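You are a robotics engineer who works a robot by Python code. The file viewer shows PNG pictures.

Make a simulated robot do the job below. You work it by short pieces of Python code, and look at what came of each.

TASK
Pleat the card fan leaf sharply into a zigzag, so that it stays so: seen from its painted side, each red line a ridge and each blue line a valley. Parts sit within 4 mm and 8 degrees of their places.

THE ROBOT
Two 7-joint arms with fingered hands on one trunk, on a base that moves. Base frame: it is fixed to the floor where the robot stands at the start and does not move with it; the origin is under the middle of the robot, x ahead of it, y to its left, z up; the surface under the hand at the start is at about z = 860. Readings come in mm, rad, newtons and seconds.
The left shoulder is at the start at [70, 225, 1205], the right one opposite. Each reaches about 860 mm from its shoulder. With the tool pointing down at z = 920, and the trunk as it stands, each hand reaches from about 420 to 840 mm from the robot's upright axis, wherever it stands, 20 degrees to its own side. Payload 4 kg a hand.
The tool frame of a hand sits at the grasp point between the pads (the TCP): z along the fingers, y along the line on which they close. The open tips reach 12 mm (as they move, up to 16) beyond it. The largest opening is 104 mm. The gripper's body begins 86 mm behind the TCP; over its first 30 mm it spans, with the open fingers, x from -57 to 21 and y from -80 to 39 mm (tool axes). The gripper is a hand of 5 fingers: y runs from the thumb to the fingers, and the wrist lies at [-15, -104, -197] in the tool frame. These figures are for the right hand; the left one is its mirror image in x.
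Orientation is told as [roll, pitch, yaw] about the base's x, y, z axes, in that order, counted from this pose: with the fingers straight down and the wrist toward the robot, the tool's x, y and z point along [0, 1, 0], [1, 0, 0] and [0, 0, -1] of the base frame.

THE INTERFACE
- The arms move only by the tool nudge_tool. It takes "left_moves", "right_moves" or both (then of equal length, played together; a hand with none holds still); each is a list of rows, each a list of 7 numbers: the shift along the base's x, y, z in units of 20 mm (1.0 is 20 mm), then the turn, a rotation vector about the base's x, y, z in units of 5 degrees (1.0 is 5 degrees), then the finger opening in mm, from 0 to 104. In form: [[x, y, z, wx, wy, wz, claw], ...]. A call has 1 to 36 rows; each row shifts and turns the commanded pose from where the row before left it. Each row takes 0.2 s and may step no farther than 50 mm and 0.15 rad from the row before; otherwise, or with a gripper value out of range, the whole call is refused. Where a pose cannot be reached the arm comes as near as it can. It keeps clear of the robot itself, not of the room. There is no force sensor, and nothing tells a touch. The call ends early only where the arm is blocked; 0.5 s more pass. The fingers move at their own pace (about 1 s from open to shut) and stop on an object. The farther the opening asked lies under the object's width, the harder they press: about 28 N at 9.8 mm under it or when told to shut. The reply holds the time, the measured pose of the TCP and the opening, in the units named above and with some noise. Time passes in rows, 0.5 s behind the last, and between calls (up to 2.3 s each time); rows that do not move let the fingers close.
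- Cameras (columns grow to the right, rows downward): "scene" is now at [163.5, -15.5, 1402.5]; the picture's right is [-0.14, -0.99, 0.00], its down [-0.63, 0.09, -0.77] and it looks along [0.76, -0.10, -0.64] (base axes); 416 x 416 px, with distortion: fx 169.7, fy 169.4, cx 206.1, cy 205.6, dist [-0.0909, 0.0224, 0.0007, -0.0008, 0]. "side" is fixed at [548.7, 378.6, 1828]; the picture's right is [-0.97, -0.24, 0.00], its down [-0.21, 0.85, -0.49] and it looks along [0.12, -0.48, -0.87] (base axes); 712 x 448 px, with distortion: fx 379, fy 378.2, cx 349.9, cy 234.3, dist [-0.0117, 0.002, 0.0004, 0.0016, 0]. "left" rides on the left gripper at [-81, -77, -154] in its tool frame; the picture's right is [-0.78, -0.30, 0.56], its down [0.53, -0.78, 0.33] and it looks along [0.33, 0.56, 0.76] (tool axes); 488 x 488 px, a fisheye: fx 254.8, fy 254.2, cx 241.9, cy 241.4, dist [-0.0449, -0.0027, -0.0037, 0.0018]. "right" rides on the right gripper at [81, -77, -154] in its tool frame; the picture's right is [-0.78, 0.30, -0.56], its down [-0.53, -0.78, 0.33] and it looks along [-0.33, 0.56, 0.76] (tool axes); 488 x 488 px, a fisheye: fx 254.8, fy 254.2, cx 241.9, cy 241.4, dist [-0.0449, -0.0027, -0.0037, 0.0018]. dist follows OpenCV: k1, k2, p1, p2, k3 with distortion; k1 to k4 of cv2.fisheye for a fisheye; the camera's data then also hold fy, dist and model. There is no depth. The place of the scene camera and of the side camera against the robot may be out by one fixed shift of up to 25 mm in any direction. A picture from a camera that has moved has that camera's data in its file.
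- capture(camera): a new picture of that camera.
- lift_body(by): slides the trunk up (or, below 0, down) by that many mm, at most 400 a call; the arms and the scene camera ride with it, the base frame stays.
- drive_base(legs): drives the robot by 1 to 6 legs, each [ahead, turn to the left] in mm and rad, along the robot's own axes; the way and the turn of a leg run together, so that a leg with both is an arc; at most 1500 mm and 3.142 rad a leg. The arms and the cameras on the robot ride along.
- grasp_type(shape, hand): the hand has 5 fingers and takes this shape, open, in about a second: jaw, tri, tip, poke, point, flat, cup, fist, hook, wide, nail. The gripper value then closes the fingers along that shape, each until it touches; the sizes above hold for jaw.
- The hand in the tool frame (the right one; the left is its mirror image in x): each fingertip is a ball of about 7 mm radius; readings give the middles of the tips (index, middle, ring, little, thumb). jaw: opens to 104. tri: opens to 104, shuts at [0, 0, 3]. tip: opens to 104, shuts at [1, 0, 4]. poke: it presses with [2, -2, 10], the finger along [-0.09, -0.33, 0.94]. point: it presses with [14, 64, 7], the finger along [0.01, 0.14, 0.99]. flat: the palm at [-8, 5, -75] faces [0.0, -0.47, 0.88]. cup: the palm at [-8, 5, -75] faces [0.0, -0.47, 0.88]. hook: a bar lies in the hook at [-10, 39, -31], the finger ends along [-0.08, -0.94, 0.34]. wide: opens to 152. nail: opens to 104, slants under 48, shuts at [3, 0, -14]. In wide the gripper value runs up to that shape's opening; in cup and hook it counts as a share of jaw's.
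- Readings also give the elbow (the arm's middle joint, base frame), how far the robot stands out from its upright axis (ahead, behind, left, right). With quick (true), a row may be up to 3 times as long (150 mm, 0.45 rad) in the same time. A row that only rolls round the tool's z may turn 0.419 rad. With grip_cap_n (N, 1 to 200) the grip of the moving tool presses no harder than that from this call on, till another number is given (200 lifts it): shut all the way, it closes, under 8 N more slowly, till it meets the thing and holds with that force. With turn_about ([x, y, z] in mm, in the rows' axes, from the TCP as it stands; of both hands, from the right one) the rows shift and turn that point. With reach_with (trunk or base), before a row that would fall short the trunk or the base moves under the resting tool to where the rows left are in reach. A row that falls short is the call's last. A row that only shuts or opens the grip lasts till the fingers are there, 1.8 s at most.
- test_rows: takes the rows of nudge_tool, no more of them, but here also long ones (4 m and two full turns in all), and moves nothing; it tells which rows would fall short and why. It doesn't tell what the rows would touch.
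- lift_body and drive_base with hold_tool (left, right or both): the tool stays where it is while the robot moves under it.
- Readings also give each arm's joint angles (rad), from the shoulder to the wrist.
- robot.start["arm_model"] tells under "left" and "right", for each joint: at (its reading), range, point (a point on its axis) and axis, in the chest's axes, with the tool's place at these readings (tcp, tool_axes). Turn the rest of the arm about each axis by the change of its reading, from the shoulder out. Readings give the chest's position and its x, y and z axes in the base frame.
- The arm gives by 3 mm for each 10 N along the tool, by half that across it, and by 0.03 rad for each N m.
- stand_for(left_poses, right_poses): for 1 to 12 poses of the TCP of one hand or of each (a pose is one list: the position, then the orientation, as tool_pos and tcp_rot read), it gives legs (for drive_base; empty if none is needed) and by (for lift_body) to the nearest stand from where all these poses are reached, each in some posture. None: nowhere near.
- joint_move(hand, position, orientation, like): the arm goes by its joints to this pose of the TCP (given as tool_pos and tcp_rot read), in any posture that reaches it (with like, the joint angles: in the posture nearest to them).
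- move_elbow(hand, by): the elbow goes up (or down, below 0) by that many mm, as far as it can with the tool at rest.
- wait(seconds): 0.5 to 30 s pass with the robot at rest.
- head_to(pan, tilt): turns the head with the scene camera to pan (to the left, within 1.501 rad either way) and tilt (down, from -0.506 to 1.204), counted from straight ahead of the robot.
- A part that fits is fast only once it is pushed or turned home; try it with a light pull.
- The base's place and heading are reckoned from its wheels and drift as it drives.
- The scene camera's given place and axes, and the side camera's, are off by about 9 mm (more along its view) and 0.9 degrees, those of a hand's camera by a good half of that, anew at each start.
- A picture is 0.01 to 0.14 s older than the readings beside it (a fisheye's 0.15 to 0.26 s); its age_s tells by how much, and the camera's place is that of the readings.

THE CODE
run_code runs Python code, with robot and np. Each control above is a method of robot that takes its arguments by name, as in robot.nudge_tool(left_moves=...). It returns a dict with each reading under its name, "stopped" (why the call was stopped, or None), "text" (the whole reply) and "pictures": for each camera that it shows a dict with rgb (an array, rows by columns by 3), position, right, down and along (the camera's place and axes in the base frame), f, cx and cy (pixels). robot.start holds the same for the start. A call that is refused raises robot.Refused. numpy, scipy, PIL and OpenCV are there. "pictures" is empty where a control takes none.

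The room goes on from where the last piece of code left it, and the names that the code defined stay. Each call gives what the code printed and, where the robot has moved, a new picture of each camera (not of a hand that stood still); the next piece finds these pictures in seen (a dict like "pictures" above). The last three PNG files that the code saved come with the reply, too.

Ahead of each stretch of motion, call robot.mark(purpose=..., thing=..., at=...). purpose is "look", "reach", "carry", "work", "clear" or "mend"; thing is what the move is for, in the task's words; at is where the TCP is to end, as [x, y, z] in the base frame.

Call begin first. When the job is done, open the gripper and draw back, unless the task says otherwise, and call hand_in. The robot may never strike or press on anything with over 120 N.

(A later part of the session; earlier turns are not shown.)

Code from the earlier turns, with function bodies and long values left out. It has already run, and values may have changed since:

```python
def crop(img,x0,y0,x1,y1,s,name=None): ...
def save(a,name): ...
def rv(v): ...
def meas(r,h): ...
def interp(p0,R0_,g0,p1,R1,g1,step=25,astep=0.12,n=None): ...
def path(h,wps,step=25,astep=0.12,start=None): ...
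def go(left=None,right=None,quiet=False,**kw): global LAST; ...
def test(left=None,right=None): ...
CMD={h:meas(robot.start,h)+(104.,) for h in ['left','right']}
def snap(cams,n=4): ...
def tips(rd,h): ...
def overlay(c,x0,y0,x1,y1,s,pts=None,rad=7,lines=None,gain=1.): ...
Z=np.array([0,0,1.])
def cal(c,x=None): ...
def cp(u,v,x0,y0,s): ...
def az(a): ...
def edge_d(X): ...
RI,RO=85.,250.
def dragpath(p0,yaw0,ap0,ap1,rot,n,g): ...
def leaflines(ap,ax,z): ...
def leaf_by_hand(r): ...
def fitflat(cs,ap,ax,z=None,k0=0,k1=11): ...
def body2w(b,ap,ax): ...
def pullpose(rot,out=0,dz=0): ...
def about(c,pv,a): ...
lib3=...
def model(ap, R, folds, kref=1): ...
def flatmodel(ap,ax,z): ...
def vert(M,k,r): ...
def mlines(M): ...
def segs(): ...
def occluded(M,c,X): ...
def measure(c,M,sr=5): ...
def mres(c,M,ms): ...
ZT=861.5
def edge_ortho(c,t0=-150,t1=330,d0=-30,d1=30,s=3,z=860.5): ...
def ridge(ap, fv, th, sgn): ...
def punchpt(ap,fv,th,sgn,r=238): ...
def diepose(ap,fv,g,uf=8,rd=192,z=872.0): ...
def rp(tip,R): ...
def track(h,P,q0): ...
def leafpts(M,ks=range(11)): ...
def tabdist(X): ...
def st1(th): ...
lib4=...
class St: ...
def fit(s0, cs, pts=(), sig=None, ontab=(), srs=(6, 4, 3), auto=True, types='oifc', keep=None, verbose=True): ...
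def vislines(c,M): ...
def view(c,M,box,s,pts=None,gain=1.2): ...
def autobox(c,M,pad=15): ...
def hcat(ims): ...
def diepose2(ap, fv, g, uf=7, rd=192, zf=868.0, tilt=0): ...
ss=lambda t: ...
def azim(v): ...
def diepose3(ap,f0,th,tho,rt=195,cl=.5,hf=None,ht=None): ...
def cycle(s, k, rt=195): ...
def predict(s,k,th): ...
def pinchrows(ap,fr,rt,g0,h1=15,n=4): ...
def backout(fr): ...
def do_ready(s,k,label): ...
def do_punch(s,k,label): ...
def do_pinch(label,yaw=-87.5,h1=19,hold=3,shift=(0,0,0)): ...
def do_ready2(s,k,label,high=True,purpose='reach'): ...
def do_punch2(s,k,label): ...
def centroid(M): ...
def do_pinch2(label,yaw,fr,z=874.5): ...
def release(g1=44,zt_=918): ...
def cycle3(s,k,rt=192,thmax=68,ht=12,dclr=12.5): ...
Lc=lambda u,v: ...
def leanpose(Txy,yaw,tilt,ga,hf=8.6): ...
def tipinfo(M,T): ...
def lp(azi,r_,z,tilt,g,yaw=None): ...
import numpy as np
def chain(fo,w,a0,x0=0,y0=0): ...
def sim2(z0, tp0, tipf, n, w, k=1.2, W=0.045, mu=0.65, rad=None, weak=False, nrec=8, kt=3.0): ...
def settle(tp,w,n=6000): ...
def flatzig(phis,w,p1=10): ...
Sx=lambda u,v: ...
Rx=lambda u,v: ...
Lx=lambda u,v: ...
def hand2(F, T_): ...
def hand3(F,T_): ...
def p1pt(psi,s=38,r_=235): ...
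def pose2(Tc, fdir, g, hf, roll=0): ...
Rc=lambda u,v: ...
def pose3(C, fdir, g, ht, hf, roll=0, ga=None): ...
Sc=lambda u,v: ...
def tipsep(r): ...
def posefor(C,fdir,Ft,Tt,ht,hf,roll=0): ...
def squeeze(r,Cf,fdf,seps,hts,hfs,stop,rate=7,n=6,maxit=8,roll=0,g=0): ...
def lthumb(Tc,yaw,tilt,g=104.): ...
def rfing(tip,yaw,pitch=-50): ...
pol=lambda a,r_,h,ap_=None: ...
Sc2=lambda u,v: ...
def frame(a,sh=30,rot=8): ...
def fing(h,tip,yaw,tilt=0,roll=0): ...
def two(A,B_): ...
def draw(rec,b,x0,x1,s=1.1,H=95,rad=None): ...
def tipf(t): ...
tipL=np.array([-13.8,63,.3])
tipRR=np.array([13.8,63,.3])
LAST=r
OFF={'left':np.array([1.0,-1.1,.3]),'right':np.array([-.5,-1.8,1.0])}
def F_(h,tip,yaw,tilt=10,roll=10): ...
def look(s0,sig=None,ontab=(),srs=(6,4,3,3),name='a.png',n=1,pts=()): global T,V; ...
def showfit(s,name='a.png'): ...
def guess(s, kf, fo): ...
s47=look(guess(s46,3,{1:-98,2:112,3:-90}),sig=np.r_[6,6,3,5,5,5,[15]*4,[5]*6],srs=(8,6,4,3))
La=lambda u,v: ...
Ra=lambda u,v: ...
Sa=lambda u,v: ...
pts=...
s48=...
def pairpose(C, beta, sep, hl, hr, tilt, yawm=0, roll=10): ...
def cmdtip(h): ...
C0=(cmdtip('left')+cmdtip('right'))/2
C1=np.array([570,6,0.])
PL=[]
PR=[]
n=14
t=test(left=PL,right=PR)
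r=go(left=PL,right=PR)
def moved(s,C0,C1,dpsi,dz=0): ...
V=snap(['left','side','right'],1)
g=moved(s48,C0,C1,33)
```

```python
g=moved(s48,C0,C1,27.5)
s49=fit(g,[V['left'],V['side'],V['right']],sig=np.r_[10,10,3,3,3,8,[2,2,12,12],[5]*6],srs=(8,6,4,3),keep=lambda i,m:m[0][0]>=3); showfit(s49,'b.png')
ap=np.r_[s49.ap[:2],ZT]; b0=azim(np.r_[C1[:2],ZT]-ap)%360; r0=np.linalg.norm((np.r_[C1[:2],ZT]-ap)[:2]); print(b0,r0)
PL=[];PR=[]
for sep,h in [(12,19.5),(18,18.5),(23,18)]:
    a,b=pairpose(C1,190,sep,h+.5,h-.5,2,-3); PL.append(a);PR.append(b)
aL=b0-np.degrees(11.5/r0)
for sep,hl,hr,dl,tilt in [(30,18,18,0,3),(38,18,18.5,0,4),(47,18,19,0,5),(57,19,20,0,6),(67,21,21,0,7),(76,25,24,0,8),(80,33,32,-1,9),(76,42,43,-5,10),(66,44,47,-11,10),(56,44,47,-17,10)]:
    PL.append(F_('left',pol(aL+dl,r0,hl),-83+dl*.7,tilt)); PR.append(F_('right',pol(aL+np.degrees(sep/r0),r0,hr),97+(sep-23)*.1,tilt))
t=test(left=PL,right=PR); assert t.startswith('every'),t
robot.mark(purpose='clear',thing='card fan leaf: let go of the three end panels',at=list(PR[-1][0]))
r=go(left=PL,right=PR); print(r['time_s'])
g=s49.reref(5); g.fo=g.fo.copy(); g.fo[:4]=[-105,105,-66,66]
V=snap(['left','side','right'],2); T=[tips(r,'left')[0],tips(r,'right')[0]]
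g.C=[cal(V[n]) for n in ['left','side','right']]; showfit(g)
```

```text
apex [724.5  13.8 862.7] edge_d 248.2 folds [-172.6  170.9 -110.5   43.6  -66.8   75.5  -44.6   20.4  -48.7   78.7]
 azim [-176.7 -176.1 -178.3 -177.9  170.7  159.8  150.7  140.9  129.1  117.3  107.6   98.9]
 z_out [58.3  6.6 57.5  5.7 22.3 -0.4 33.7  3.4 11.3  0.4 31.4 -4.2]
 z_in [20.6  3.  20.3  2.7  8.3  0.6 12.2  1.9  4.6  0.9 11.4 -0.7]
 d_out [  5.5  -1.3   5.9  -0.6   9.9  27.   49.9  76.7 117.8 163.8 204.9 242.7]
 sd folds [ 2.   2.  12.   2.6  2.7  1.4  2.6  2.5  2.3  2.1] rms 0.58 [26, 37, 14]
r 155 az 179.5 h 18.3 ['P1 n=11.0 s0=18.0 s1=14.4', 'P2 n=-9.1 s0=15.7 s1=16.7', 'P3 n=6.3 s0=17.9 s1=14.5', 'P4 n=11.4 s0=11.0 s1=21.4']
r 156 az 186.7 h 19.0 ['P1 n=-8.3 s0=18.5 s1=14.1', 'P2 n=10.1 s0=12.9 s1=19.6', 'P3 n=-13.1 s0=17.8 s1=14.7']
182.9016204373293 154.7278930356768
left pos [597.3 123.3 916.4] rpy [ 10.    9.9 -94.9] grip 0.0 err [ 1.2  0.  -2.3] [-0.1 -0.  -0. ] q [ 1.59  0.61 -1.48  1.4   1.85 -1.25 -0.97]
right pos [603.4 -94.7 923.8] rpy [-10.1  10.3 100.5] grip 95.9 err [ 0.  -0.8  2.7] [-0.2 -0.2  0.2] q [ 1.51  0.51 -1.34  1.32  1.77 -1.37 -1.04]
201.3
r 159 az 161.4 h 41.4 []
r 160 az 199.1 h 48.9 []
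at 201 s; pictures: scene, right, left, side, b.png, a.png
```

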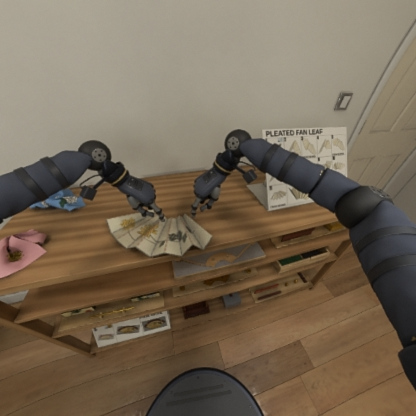

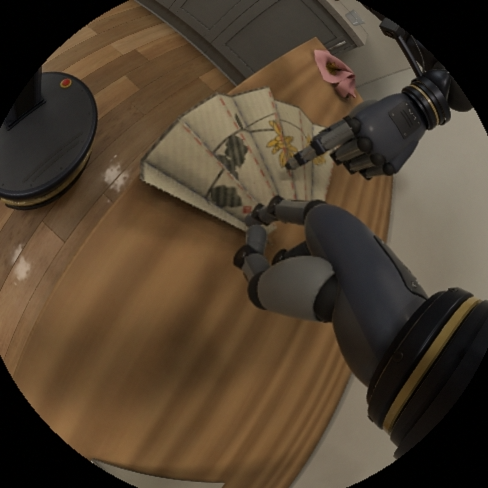

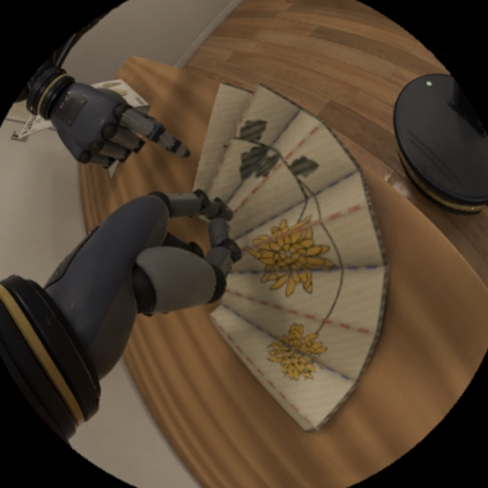

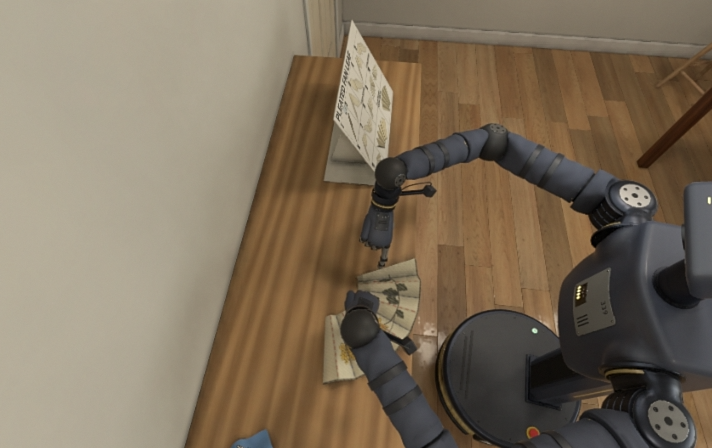

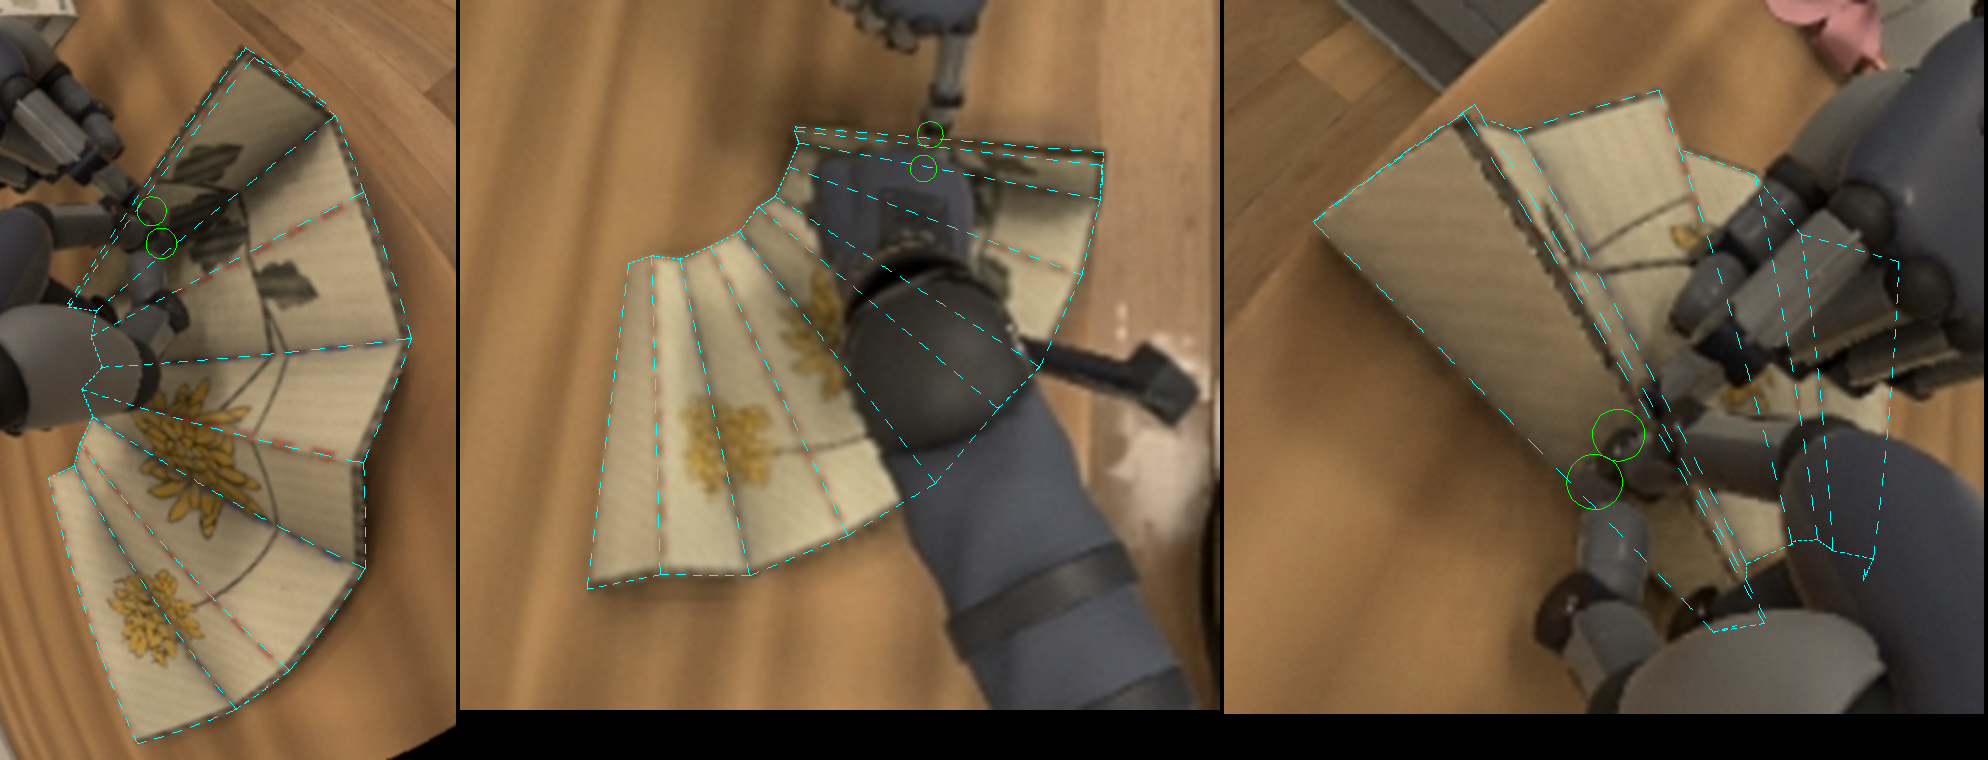

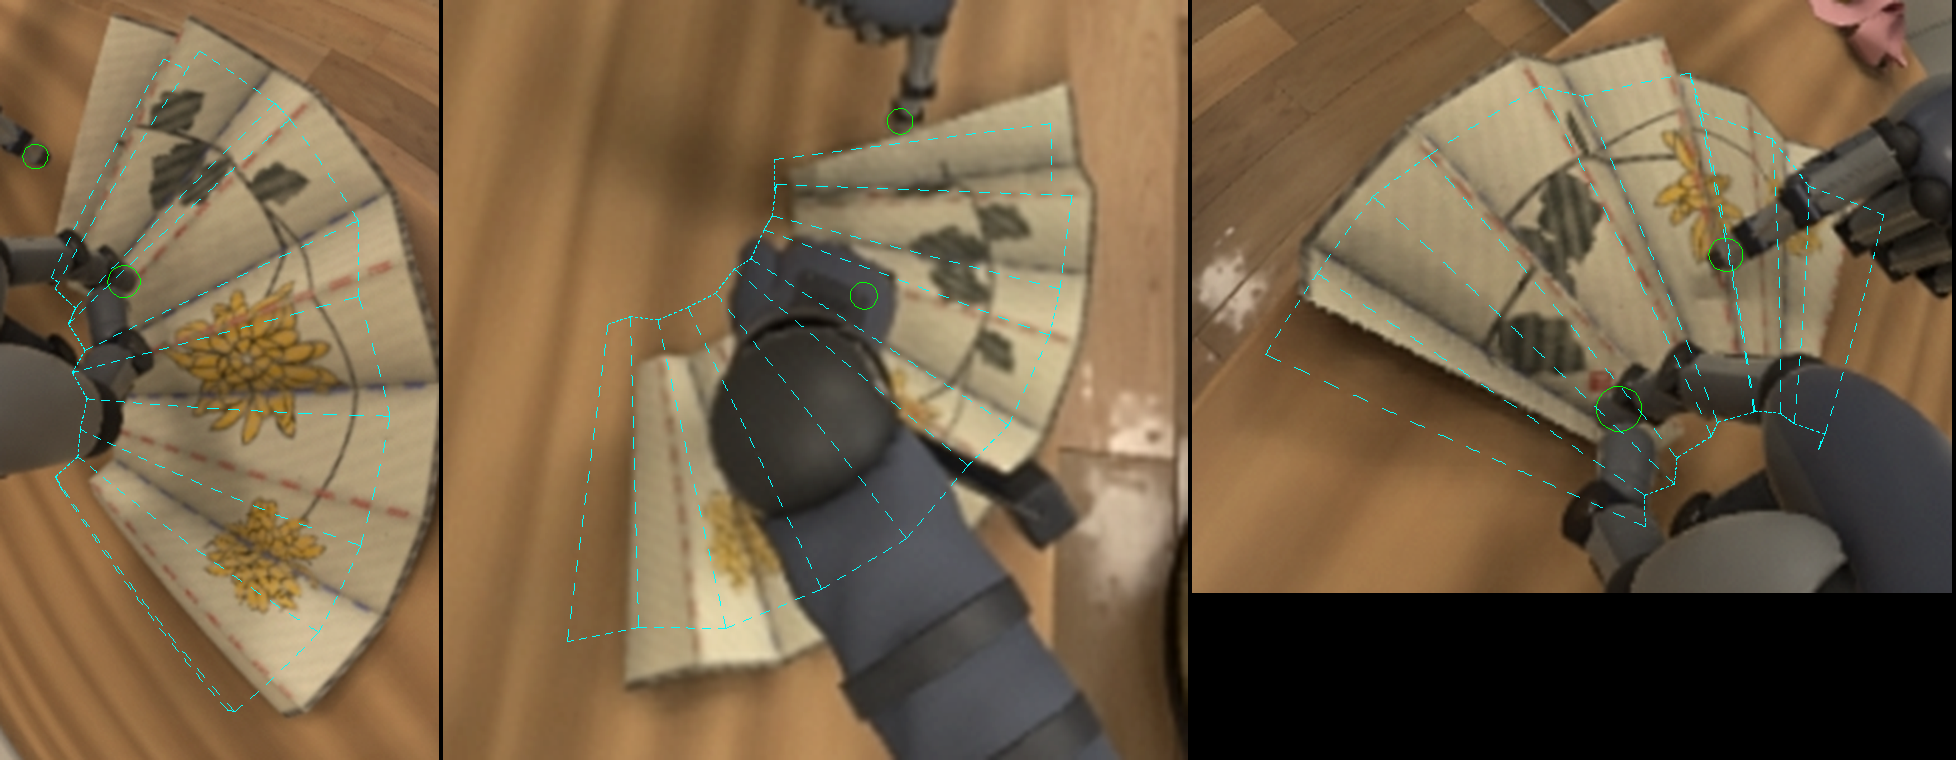

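```python
def layout(s,pad=25,size=760):
    M=s.M(); out=[]; x=0
    for c in s.C:
        b=autobox(c,M,pad); sc=size/max(b[2]-b[0],b[3]-b[1]); wd=int((b[2]-b[0])*sc); out.append((x,x+wd,b,sc)); x+=wd+4
    return out
def showfit(s,name='a.png',pad=25,size=760,lines=True):
    global LAY
    M=s.M(); LAY=layout(s,pad,size)
    save(hcat([view(c,M,l[2],l[3],T) if lines else overlay(c,*l[2],l[3],gain=1.25) for c,l in zip(s.C,LAY)]),name)
    if lines: tipinfo(M,T)
def ck(k,r_,u,v):
    for i,(x0,x1,b,sc) in enumerate(LAY):
        if x0-2<=u<=x1+2: return (i,k,r_,cp(u-x0,v,b[0],b[1],sc))
LAY=layout(g)
pts=[ck(0,RO,111,14),ck(2,RO,190,14),ck(3,RO,283,60),ck(4,RO,319,89),ck(5,RO,394,191),ck(6,RO,415,260),ck(7,RO,444,385),ck(9,RO,388,622),ck(10,RO,305,718),ck(10,RI,91,479),
ck(0,RO,1069,83),ck(2,RO,1098,187),ck(3,RO,1091,276),ck(4,RO,1083,343),ck(11,RO,626,688),ck(11,RI,641,360),ck(9,RO,783,665),ck(6,RO,1013,475),
ck(0,RO,1301,283),ck(1,RO,1303,243),ck(2,RO,1414,116),ck(4,RO,1519,52),ck(5,RO,1559,62),ck(6,RO,1664,35)]
s50=fit(g,[V['left'],V['side'],V['right']],pts=pts,sig=np.r_[25,25,5,8,8,15,[25]*10],srs=(3,3)); showfit(s50)
```

```text
apex [708.7  31.7 861.1] edge_d 234.9 folds [-98.  101.6 -76.4  51.  -65.4  26.   25.2  19.5 -77.1  80.4]
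 azim [-150.9 -159.4 -166.8 -174.5  174.7  163.9  154.5  142.6  130.9  121.2  112.   103. ]
 z_out [38.6  1.3 42.3  2.  24.3  1.  33.5 43.5 29.3 -1.9 31.8 -2.5]
 z_in [12.9  0.2 14.1  0.4  8.   0.1 11.2 14.6  9.7 -0.9 10.6 -1.1]
 d_out [  5.   -8.7 -10.3 -15.   -7.6   5.9  27.4  60.9  98.6 134.6 173.  211.5]
 sd folds [0.8 0.8 0.9 1.  0.9 2.  3.6 3.4 2.1 1.7] rms 2.29 [38, 48, 39]
 pt res [  1.1   1.4   4.2   0.5   1.6   0.6 109.1   1.6   2.9   1.4   0.7   0.7   0.5   0.1   0.6   0.8   0.6   1.5   4.6   2.6   1.4   0.8   0.7   0.3]
r 140 az 166.6 h 41.4 []
r 154 az 207.9 h 48.9 []
at 201 s; pictures: a.png
```

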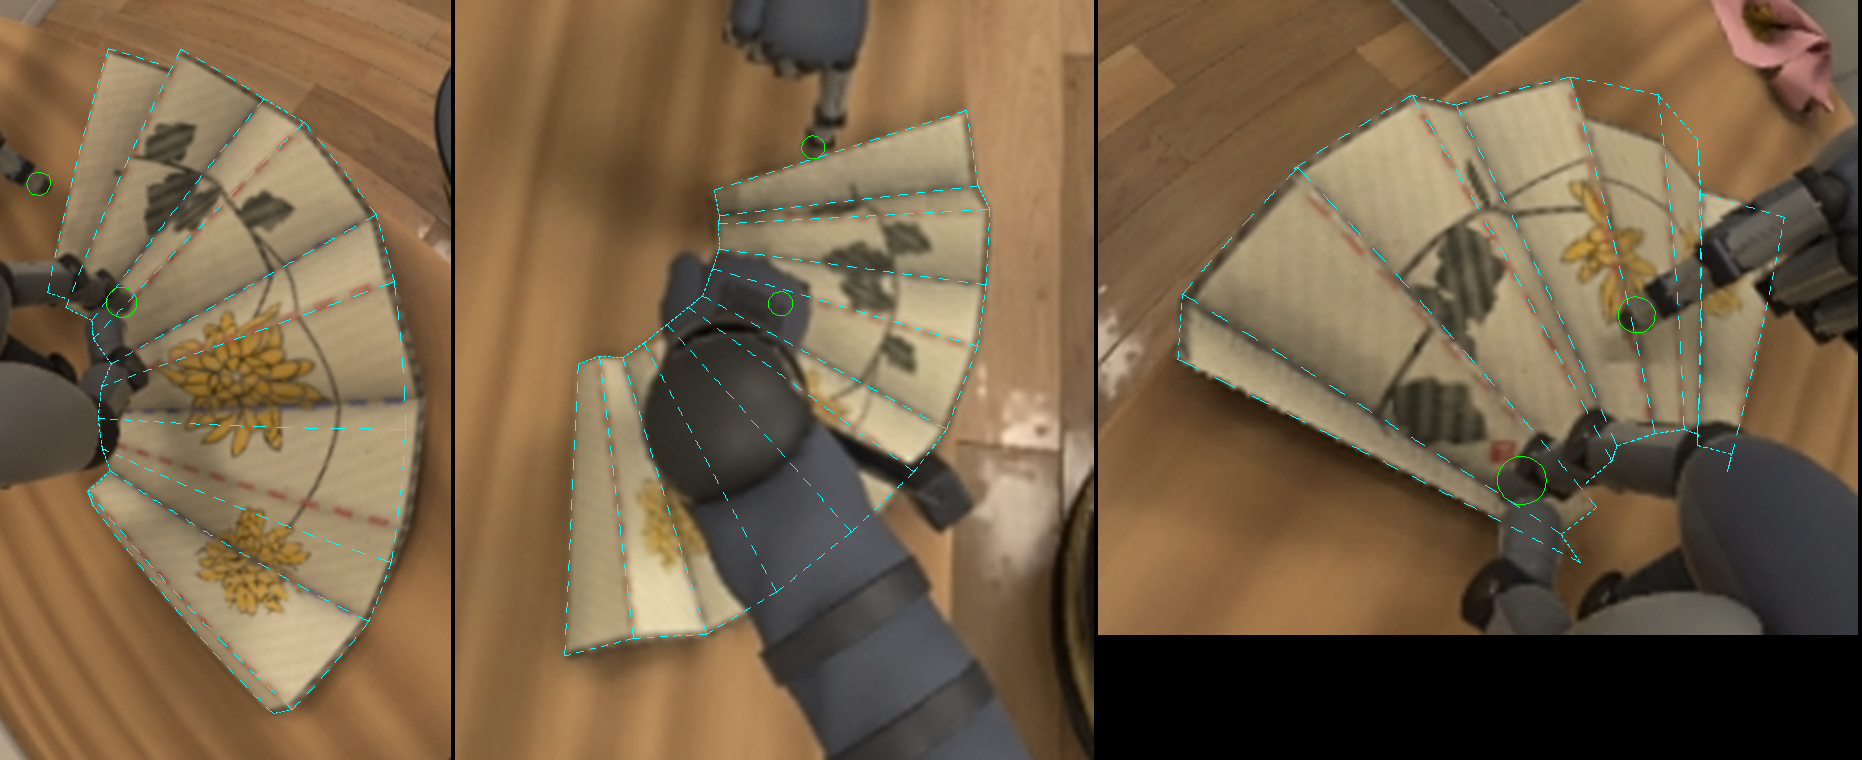

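```python
import inspect
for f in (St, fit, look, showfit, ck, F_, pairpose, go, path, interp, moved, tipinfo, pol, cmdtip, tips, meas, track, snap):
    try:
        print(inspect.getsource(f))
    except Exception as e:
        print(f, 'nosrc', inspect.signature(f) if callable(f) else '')
print(s50.info())
print(vars(s50))
```

```text
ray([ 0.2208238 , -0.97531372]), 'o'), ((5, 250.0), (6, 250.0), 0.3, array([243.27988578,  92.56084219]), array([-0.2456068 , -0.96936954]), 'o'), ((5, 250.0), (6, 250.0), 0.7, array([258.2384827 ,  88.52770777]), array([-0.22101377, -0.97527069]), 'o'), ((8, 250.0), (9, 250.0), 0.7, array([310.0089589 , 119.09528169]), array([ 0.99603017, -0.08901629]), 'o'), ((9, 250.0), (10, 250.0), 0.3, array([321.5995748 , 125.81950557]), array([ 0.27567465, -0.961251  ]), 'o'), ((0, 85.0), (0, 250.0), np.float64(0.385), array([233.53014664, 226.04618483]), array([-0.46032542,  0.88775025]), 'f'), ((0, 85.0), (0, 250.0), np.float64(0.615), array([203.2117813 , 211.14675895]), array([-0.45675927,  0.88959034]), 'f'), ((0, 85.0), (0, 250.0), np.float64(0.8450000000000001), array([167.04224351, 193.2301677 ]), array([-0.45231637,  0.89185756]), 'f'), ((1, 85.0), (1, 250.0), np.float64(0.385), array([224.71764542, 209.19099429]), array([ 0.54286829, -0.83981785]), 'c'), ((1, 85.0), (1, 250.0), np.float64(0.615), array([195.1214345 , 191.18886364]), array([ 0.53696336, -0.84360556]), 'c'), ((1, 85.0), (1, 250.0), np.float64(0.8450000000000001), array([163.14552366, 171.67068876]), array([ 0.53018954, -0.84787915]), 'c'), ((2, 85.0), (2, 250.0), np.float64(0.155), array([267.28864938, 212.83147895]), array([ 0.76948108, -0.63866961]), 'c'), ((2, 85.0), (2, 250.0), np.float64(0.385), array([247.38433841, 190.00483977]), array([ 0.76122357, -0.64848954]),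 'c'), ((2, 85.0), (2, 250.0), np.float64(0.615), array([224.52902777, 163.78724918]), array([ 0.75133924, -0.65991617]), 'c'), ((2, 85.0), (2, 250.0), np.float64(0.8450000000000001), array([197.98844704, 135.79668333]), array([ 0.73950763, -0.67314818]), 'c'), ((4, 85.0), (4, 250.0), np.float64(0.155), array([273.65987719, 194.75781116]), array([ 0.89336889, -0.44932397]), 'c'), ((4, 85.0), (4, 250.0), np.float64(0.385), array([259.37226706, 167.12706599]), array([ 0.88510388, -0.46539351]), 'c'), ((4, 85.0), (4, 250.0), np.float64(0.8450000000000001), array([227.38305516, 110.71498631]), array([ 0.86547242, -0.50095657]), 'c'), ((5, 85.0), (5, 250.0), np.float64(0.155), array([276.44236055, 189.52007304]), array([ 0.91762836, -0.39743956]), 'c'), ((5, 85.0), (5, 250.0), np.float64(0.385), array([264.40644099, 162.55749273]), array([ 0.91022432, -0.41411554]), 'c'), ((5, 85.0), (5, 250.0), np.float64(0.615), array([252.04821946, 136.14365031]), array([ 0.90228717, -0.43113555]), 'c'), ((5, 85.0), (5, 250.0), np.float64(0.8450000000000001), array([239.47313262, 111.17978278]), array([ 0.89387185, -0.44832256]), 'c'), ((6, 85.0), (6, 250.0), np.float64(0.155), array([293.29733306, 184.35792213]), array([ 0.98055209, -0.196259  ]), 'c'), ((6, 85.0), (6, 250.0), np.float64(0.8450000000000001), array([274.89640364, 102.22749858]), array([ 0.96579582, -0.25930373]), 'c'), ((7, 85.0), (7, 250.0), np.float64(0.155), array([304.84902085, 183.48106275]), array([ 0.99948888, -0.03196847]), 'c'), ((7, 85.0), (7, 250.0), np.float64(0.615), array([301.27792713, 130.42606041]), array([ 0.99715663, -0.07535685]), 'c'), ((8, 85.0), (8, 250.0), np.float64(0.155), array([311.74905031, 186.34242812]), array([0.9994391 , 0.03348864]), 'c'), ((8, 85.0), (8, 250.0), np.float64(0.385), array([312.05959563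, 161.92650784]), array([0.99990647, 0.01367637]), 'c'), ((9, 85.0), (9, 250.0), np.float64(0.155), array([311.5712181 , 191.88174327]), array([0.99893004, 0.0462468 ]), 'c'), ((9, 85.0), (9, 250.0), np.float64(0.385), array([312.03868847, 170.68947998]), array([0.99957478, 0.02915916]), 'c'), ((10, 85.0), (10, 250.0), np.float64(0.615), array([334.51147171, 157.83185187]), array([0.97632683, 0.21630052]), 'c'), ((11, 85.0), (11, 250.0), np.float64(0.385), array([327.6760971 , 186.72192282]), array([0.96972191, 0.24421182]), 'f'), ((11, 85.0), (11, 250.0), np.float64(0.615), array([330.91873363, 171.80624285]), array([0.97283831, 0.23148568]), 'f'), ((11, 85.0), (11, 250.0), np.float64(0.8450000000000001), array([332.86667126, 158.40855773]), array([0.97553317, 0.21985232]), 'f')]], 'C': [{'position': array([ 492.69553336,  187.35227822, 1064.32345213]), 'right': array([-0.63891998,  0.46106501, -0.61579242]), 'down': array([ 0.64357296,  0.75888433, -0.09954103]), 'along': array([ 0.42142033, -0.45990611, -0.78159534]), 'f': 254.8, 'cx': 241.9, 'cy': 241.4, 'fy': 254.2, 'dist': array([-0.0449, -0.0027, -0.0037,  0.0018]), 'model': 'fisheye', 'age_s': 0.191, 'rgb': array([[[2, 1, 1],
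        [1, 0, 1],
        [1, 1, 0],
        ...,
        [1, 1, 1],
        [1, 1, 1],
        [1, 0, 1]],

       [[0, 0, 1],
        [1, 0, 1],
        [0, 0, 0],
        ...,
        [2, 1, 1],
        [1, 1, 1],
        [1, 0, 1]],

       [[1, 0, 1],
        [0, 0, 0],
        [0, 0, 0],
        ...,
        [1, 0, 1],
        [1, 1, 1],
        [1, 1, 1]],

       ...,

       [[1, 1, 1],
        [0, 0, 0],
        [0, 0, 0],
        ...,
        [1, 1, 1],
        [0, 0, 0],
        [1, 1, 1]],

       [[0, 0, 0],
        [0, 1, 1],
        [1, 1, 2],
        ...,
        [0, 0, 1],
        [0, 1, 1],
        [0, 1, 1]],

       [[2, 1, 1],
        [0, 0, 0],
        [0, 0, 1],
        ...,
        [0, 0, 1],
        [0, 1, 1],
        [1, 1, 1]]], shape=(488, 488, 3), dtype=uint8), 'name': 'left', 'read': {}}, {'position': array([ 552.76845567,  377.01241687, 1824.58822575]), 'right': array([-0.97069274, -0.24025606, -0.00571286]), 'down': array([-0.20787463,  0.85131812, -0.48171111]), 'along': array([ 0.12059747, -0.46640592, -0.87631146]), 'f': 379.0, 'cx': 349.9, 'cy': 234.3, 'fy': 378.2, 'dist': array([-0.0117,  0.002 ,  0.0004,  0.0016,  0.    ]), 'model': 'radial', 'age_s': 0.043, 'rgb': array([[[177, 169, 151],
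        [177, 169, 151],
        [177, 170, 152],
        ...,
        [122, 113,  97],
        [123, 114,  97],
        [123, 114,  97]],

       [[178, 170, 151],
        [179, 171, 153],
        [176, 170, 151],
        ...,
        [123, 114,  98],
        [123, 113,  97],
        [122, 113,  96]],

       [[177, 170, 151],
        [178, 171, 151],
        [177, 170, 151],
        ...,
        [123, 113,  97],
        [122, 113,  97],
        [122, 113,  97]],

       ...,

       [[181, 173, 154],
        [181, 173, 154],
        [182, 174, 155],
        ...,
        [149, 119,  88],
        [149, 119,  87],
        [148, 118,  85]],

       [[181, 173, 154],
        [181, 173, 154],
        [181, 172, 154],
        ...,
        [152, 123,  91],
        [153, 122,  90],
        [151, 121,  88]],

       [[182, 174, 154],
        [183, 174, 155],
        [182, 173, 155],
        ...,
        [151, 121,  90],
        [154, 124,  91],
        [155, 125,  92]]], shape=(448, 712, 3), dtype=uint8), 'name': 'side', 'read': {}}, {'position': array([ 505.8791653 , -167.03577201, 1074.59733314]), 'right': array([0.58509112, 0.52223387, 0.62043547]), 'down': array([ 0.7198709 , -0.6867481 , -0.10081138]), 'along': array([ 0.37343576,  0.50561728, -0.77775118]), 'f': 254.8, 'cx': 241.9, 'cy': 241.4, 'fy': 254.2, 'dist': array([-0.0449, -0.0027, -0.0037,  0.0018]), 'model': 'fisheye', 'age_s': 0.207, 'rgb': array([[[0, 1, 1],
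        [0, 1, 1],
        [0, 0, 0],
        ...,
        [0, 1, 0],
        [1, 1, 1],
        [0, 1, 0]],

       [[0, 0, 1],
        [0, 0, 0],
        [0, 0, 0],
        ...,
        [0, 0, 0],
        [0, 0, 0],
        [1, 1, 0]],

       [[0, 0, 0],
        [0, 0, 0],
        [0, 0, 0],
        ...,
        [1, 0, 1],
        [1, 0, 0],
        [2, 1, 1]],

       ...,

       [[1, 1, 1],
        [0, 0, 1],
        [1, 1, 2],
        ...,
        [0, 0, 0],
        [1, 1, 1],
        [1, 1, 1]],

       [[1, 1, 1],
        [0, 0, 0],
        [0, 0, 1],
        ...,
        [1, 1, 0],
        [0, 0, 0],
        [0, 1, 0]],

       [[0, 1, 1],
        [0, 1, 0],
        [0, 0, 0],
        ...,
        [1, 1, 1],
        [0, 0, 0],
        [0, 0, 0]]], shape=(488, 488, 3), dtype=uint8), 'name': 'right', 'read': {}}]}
at 201 s; pictures: none, as the robot has not moved
```

```python
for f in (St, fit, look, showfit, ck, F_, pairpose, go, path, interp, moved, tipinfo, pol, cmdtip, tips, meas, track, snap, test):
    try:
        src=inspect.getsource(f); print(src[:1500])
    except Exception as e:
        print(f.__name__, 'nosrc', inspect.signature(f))
print([k for k in vars(s50)])
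print(s50.info())
```

```text
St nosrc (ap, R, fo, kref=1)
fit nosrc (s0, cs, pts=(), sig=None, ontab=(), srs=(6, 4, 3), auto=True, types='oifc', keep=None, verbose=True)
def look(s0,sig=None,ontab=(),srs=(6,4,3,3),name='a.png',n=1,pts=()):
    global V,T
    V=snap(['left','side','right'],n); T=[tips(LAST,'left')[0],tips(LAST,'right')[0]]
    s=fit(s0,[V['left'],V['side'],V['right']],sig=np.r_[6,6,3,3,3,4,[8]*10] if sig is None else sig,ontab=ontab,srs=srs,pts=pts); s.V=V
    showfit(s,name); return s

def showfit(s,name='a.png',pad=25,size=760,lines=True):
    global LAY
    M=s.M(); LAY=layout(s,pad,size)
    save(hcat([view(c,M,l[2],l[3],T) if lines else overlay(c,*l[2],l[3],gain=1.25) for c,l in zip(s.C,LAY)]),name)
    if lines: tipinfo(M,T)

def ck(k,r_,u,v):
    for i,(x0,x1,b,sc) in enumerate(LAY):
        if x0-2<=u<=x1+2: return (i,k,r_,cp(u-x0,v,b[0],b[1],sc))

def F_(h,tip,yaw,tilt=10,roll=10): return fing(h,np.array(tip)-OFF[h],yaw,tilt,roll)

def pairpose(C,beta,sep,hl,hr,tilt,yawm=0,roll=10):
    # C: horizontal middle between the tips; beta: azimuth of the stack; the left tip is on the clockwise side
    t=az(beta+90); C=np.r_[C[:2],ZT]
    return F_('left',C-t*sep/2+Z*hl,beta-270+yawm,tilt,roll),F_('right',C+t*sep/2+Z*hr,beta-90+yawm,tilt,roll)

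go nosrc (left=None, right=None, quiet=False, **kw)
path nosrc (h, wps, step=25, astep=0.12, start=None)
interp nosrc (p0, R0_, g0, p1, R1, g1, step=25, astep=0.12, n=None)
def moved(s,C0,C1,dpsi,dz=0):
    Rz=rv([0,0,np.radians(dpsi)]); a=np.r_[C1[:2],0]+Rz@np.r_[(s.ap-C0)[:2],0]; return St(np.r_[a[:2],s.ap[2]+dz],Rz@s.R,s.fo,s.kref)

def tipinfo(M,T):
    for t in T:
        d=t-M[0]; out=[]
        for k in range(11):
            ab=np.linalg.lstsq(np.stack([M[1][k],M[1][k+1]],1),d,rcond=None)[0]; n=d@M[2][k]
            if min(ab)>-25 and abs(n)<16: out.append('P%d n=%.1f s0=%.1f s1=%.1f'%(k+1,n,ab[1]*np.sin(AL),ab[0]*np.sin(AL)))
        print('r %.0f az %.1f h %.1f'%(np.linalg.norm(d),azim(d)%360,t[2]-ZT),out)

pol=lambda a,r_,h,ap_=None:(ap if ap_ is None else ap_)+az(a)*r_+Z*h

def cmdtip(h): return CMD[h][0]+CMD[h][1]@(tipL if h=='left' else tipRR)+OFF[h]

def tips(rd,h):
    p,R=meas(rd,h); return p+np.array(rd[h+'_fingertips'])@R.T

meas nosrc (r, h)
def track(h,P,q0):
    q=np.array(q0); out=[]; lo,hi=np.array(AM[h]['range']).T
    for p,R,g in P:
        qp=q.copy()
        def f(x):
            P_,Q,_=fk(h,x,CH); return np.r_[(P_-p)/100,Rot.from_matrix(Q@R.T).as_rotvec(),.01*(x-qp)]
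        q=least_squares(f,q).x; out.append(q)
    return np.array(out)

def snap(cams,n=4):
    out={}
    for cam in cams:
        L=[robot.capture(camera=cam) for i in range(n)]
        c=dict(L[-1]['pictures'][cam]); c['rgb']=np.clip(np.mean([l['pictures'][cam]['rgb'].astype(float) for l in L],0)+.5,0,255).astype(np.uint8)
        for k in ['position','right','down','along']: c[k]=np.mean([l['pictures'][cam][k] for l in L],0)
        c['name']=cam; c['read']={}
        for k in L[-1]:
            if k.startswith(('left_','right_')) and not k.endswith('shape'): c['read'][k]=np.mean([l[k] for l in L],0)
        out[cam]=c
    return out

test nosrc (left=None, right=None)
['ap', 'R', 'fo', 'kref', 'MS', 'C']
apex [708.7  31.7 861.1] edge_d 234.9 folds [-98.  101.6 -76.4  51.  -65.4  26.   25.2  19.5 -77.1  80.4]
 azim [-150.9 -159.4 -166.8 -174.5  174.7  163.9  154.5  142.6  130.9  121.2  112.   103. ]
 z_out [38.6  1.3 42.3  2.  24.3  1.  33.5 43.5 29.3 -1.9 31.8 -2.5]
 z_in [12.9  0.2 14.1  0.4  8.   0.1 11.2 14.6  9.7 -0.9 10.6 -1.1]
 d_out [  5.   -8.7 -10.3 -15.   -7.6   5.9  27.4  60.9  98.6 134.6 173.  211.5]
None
at 201 s; pictures: none, as the robot has not moved
```

```python
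s=St(s50.ap.copy(),s50.R.copy(),np.array(s50.fo).copy(),s50.kref)
print(s.fo, s.kref)
fo=np.array(s.fo); 
scale=1 if abs(fo[0])>10 else np.pi/180
fo[5:9]=np.array([75,-45,21,-50])*scale
s=St(s50.ap.copy(),s50.R.copy(),fo,s50.kref); s.info()
s51=look(s,sig=np.r_[3,3,2,2,2,2,[5]*5,[12]*5],n=3)
```

```text
[-98.03966797 101.56398794 -76.3861676   51.03545351 -65.4007666   26.03898841  25.17611354  19.51400675 -77.08538914  80.39599337] 5
apex [708.7  31.7 861.1] edge_d 234.9 folds [-98.  101.6 -76.4  51.  -65.4  75.  -45.   21.  -50.   80.4]
 azim [-150.9 -159.4 -166.8 -174.5  174.7  163.9  154.5  144.9  133.   121.4  111.6  103.1]
 z_out [ 38.6   1.3  42.3   2.   24.3   1.   33.5   1.8   8.4  -4.2  26.4 -10.6]
 z_in [12.9  0.2 14.1  0.4  8.   0.1 11.2  0.4  2.6 -1.7  8.7 -3.9]
 d_out [  5.   -8.7 -10.3 -15.   -7.6   5.9  27.4  51.1  90.1 134.1 174.6 210.7]
apex [708.9  32.2 861.8] edge_d 235.1 folds [-97.5 102.9 -76.2  49.9 -66.   75.9 -47.4  21.8 -49.   76.2]
 azim [-150.6 -159.2 -166.6 -174.1  175.   164.2  154.9  145.3  133.5  121.7  112.1  102.9]
 z_out [36.8  0.1 41.5  0.9 22.7 -0.2 33.1  1.7 10.8 -0.1 31.1 -2.7]
 z_in [12.7  0.2 14.3  0.5  7.9  0.1 11.4  0.8  3.9  0.1 10.7 -0.7]
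 d_out [  5.4  -8.3 -10.2 -14.7  -7.8   5.8  26.6  50.3  88.8 133.  173.1 212. ]
 sd folds [0.9 0.9 1.1 1.2 1.7 1.5 2.4 2.5 2.7 2.2] rms 0.71 [41, 50, 45]
r 140 az 166.8 h 41.4 []
r 154 az 208.0 h 48.9 []
at 201 s; pictures: a.png
```

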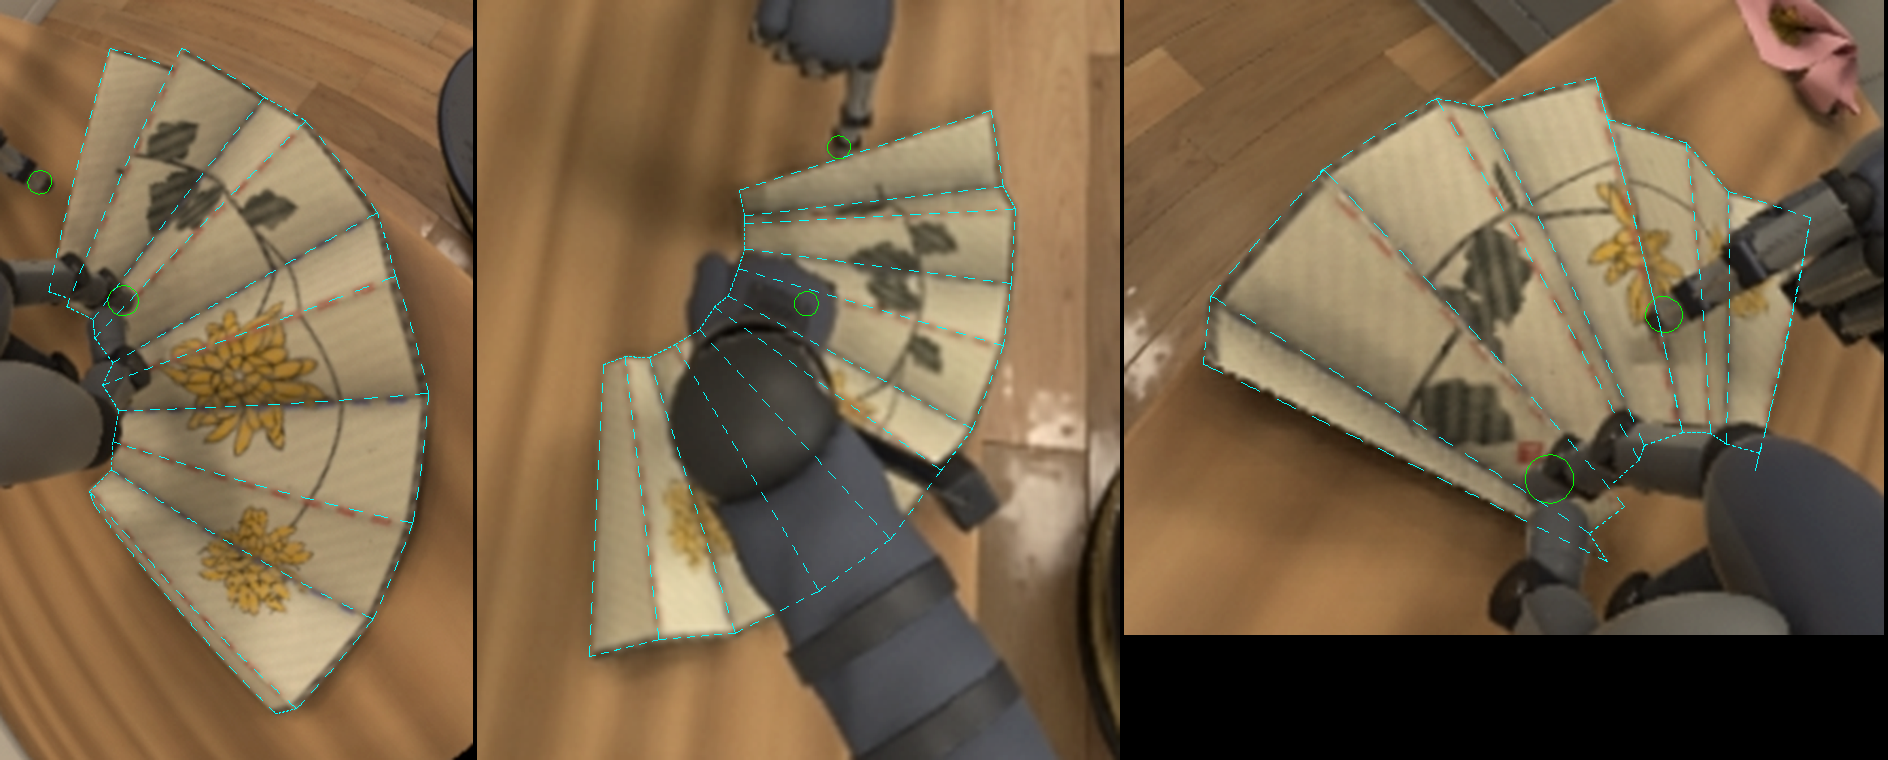

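```python
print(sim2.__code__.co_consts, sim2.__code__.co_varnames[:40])
print(lib3[:1400]); print(lib4[:900])
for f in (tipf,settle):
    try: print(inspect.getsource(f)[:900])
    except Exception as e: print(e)
print(tipL,tipRR,OFF)
for h in ('left','right'): print(h,np.round(LAST[h+'_fingertips'],1).tolist(), np.round(cmdtip(h)-tips(LAST,h)[0],1))
import time
```

```text
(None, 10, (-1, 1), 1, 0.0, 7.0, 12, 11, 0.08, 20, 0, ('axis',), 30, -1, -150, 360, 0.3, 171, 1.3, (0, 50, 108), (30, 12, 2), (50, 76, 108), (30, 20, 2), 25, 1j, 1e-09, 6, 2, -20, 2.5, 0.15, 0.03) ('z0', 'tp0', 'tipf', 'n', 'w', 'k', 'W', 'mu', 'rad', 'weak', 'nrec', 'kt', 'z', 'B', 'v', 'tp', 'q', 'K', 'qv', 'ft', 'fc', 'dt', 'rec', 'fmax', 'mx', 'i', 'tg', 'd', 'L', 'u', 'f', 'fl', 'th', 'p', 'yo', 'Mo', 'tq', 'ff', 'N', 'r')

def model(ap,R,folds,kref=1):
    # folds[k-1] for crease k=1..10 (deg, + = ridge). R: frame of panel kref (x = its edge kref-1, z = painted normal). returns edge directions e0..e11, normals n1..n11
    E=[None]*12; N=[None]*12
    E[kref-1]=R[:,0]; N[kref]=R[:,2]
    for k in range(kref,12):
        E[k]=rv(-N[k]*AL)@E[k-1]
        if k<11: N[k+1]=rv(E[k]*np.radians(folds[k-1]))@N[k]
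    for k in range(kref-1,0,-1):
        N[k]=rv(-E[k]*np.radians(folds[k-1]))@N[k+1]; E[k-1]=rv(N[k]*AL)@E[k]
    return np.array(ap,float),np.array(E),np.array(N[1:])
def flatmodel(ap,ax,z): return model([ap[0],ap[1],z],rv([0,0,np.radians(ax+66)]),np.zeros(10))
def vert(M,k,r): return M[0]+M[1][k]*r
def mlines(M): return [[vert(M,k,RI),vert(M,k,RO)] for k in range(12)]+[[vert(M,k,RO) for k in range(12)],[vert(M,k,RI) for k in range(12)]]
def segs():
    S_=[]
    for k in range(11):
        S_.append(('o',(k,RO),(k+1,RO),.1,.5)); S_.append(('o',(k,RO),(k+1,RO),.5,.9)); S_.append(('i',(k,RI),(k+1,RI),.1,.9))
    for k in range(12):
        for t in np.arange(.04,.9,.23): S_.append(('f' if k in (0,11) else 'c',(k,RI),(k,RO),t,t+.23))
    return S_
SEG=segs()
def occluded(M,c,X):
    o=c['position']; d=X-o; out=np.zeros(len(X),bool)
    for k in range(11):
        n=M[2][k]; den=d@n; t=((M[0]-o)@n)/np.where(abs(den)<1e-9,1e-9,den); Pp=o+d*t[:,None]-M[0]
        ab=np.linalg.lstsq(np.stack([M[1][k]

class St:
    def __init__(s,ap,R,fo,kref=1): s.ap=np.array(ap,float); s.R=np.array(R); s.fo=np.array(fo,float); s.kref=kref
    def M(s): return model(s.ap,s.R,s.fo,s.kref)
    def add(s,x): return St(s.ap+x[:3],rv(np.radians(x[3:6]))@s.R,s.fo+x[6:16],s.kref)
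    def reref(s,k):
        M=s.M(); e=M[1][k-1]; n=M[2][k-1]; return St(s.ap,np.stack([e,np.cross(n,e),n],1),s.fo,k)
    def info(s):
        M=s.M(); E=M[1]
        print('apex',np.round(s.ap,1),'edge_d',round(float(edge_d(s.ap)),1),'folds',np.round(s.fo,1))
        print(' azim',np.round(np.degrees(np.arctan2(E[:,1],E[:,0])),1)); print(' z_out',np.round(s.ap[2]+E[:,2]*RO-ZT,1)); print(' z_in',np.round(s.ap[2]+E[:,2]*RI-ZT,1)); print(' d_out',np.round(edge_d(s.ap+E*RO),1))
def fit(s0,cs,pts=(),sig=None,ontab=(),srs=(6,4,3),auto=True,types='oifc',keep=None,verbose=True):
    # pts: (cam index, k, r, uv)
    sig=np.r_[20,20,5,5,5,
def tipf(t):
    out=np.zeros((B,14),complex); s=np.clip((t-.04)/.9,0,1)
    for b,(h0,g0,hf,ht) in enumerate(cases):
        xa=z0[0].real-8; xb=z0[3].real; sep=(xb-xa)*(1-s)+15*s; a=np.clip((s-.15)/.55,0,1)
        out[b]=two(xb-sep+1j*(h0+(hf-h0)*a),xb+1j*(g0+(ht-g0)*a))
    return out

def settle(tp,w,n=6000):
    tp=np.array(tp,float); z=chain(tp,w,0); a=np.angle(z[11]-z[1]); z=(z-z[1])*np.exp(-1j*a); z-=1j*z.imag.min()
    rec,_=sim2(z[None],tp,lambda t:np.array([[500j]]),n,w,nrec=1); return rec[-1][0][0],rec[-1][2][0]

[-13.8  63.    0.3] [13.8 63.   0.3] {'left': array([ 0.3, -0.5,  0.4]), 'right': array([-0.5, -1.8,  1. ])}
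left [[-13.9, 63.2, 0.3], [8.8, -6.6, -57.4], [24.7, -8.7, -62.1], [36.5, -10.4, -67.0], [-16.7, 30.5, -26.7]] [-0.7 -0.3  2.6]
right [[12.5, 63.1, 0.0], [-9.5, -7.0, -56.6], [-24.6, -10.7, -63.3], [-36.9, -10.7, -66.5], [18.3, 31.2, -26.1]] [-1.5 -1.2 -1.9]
at 201 s; pictures: none, as the robot has not moved
```

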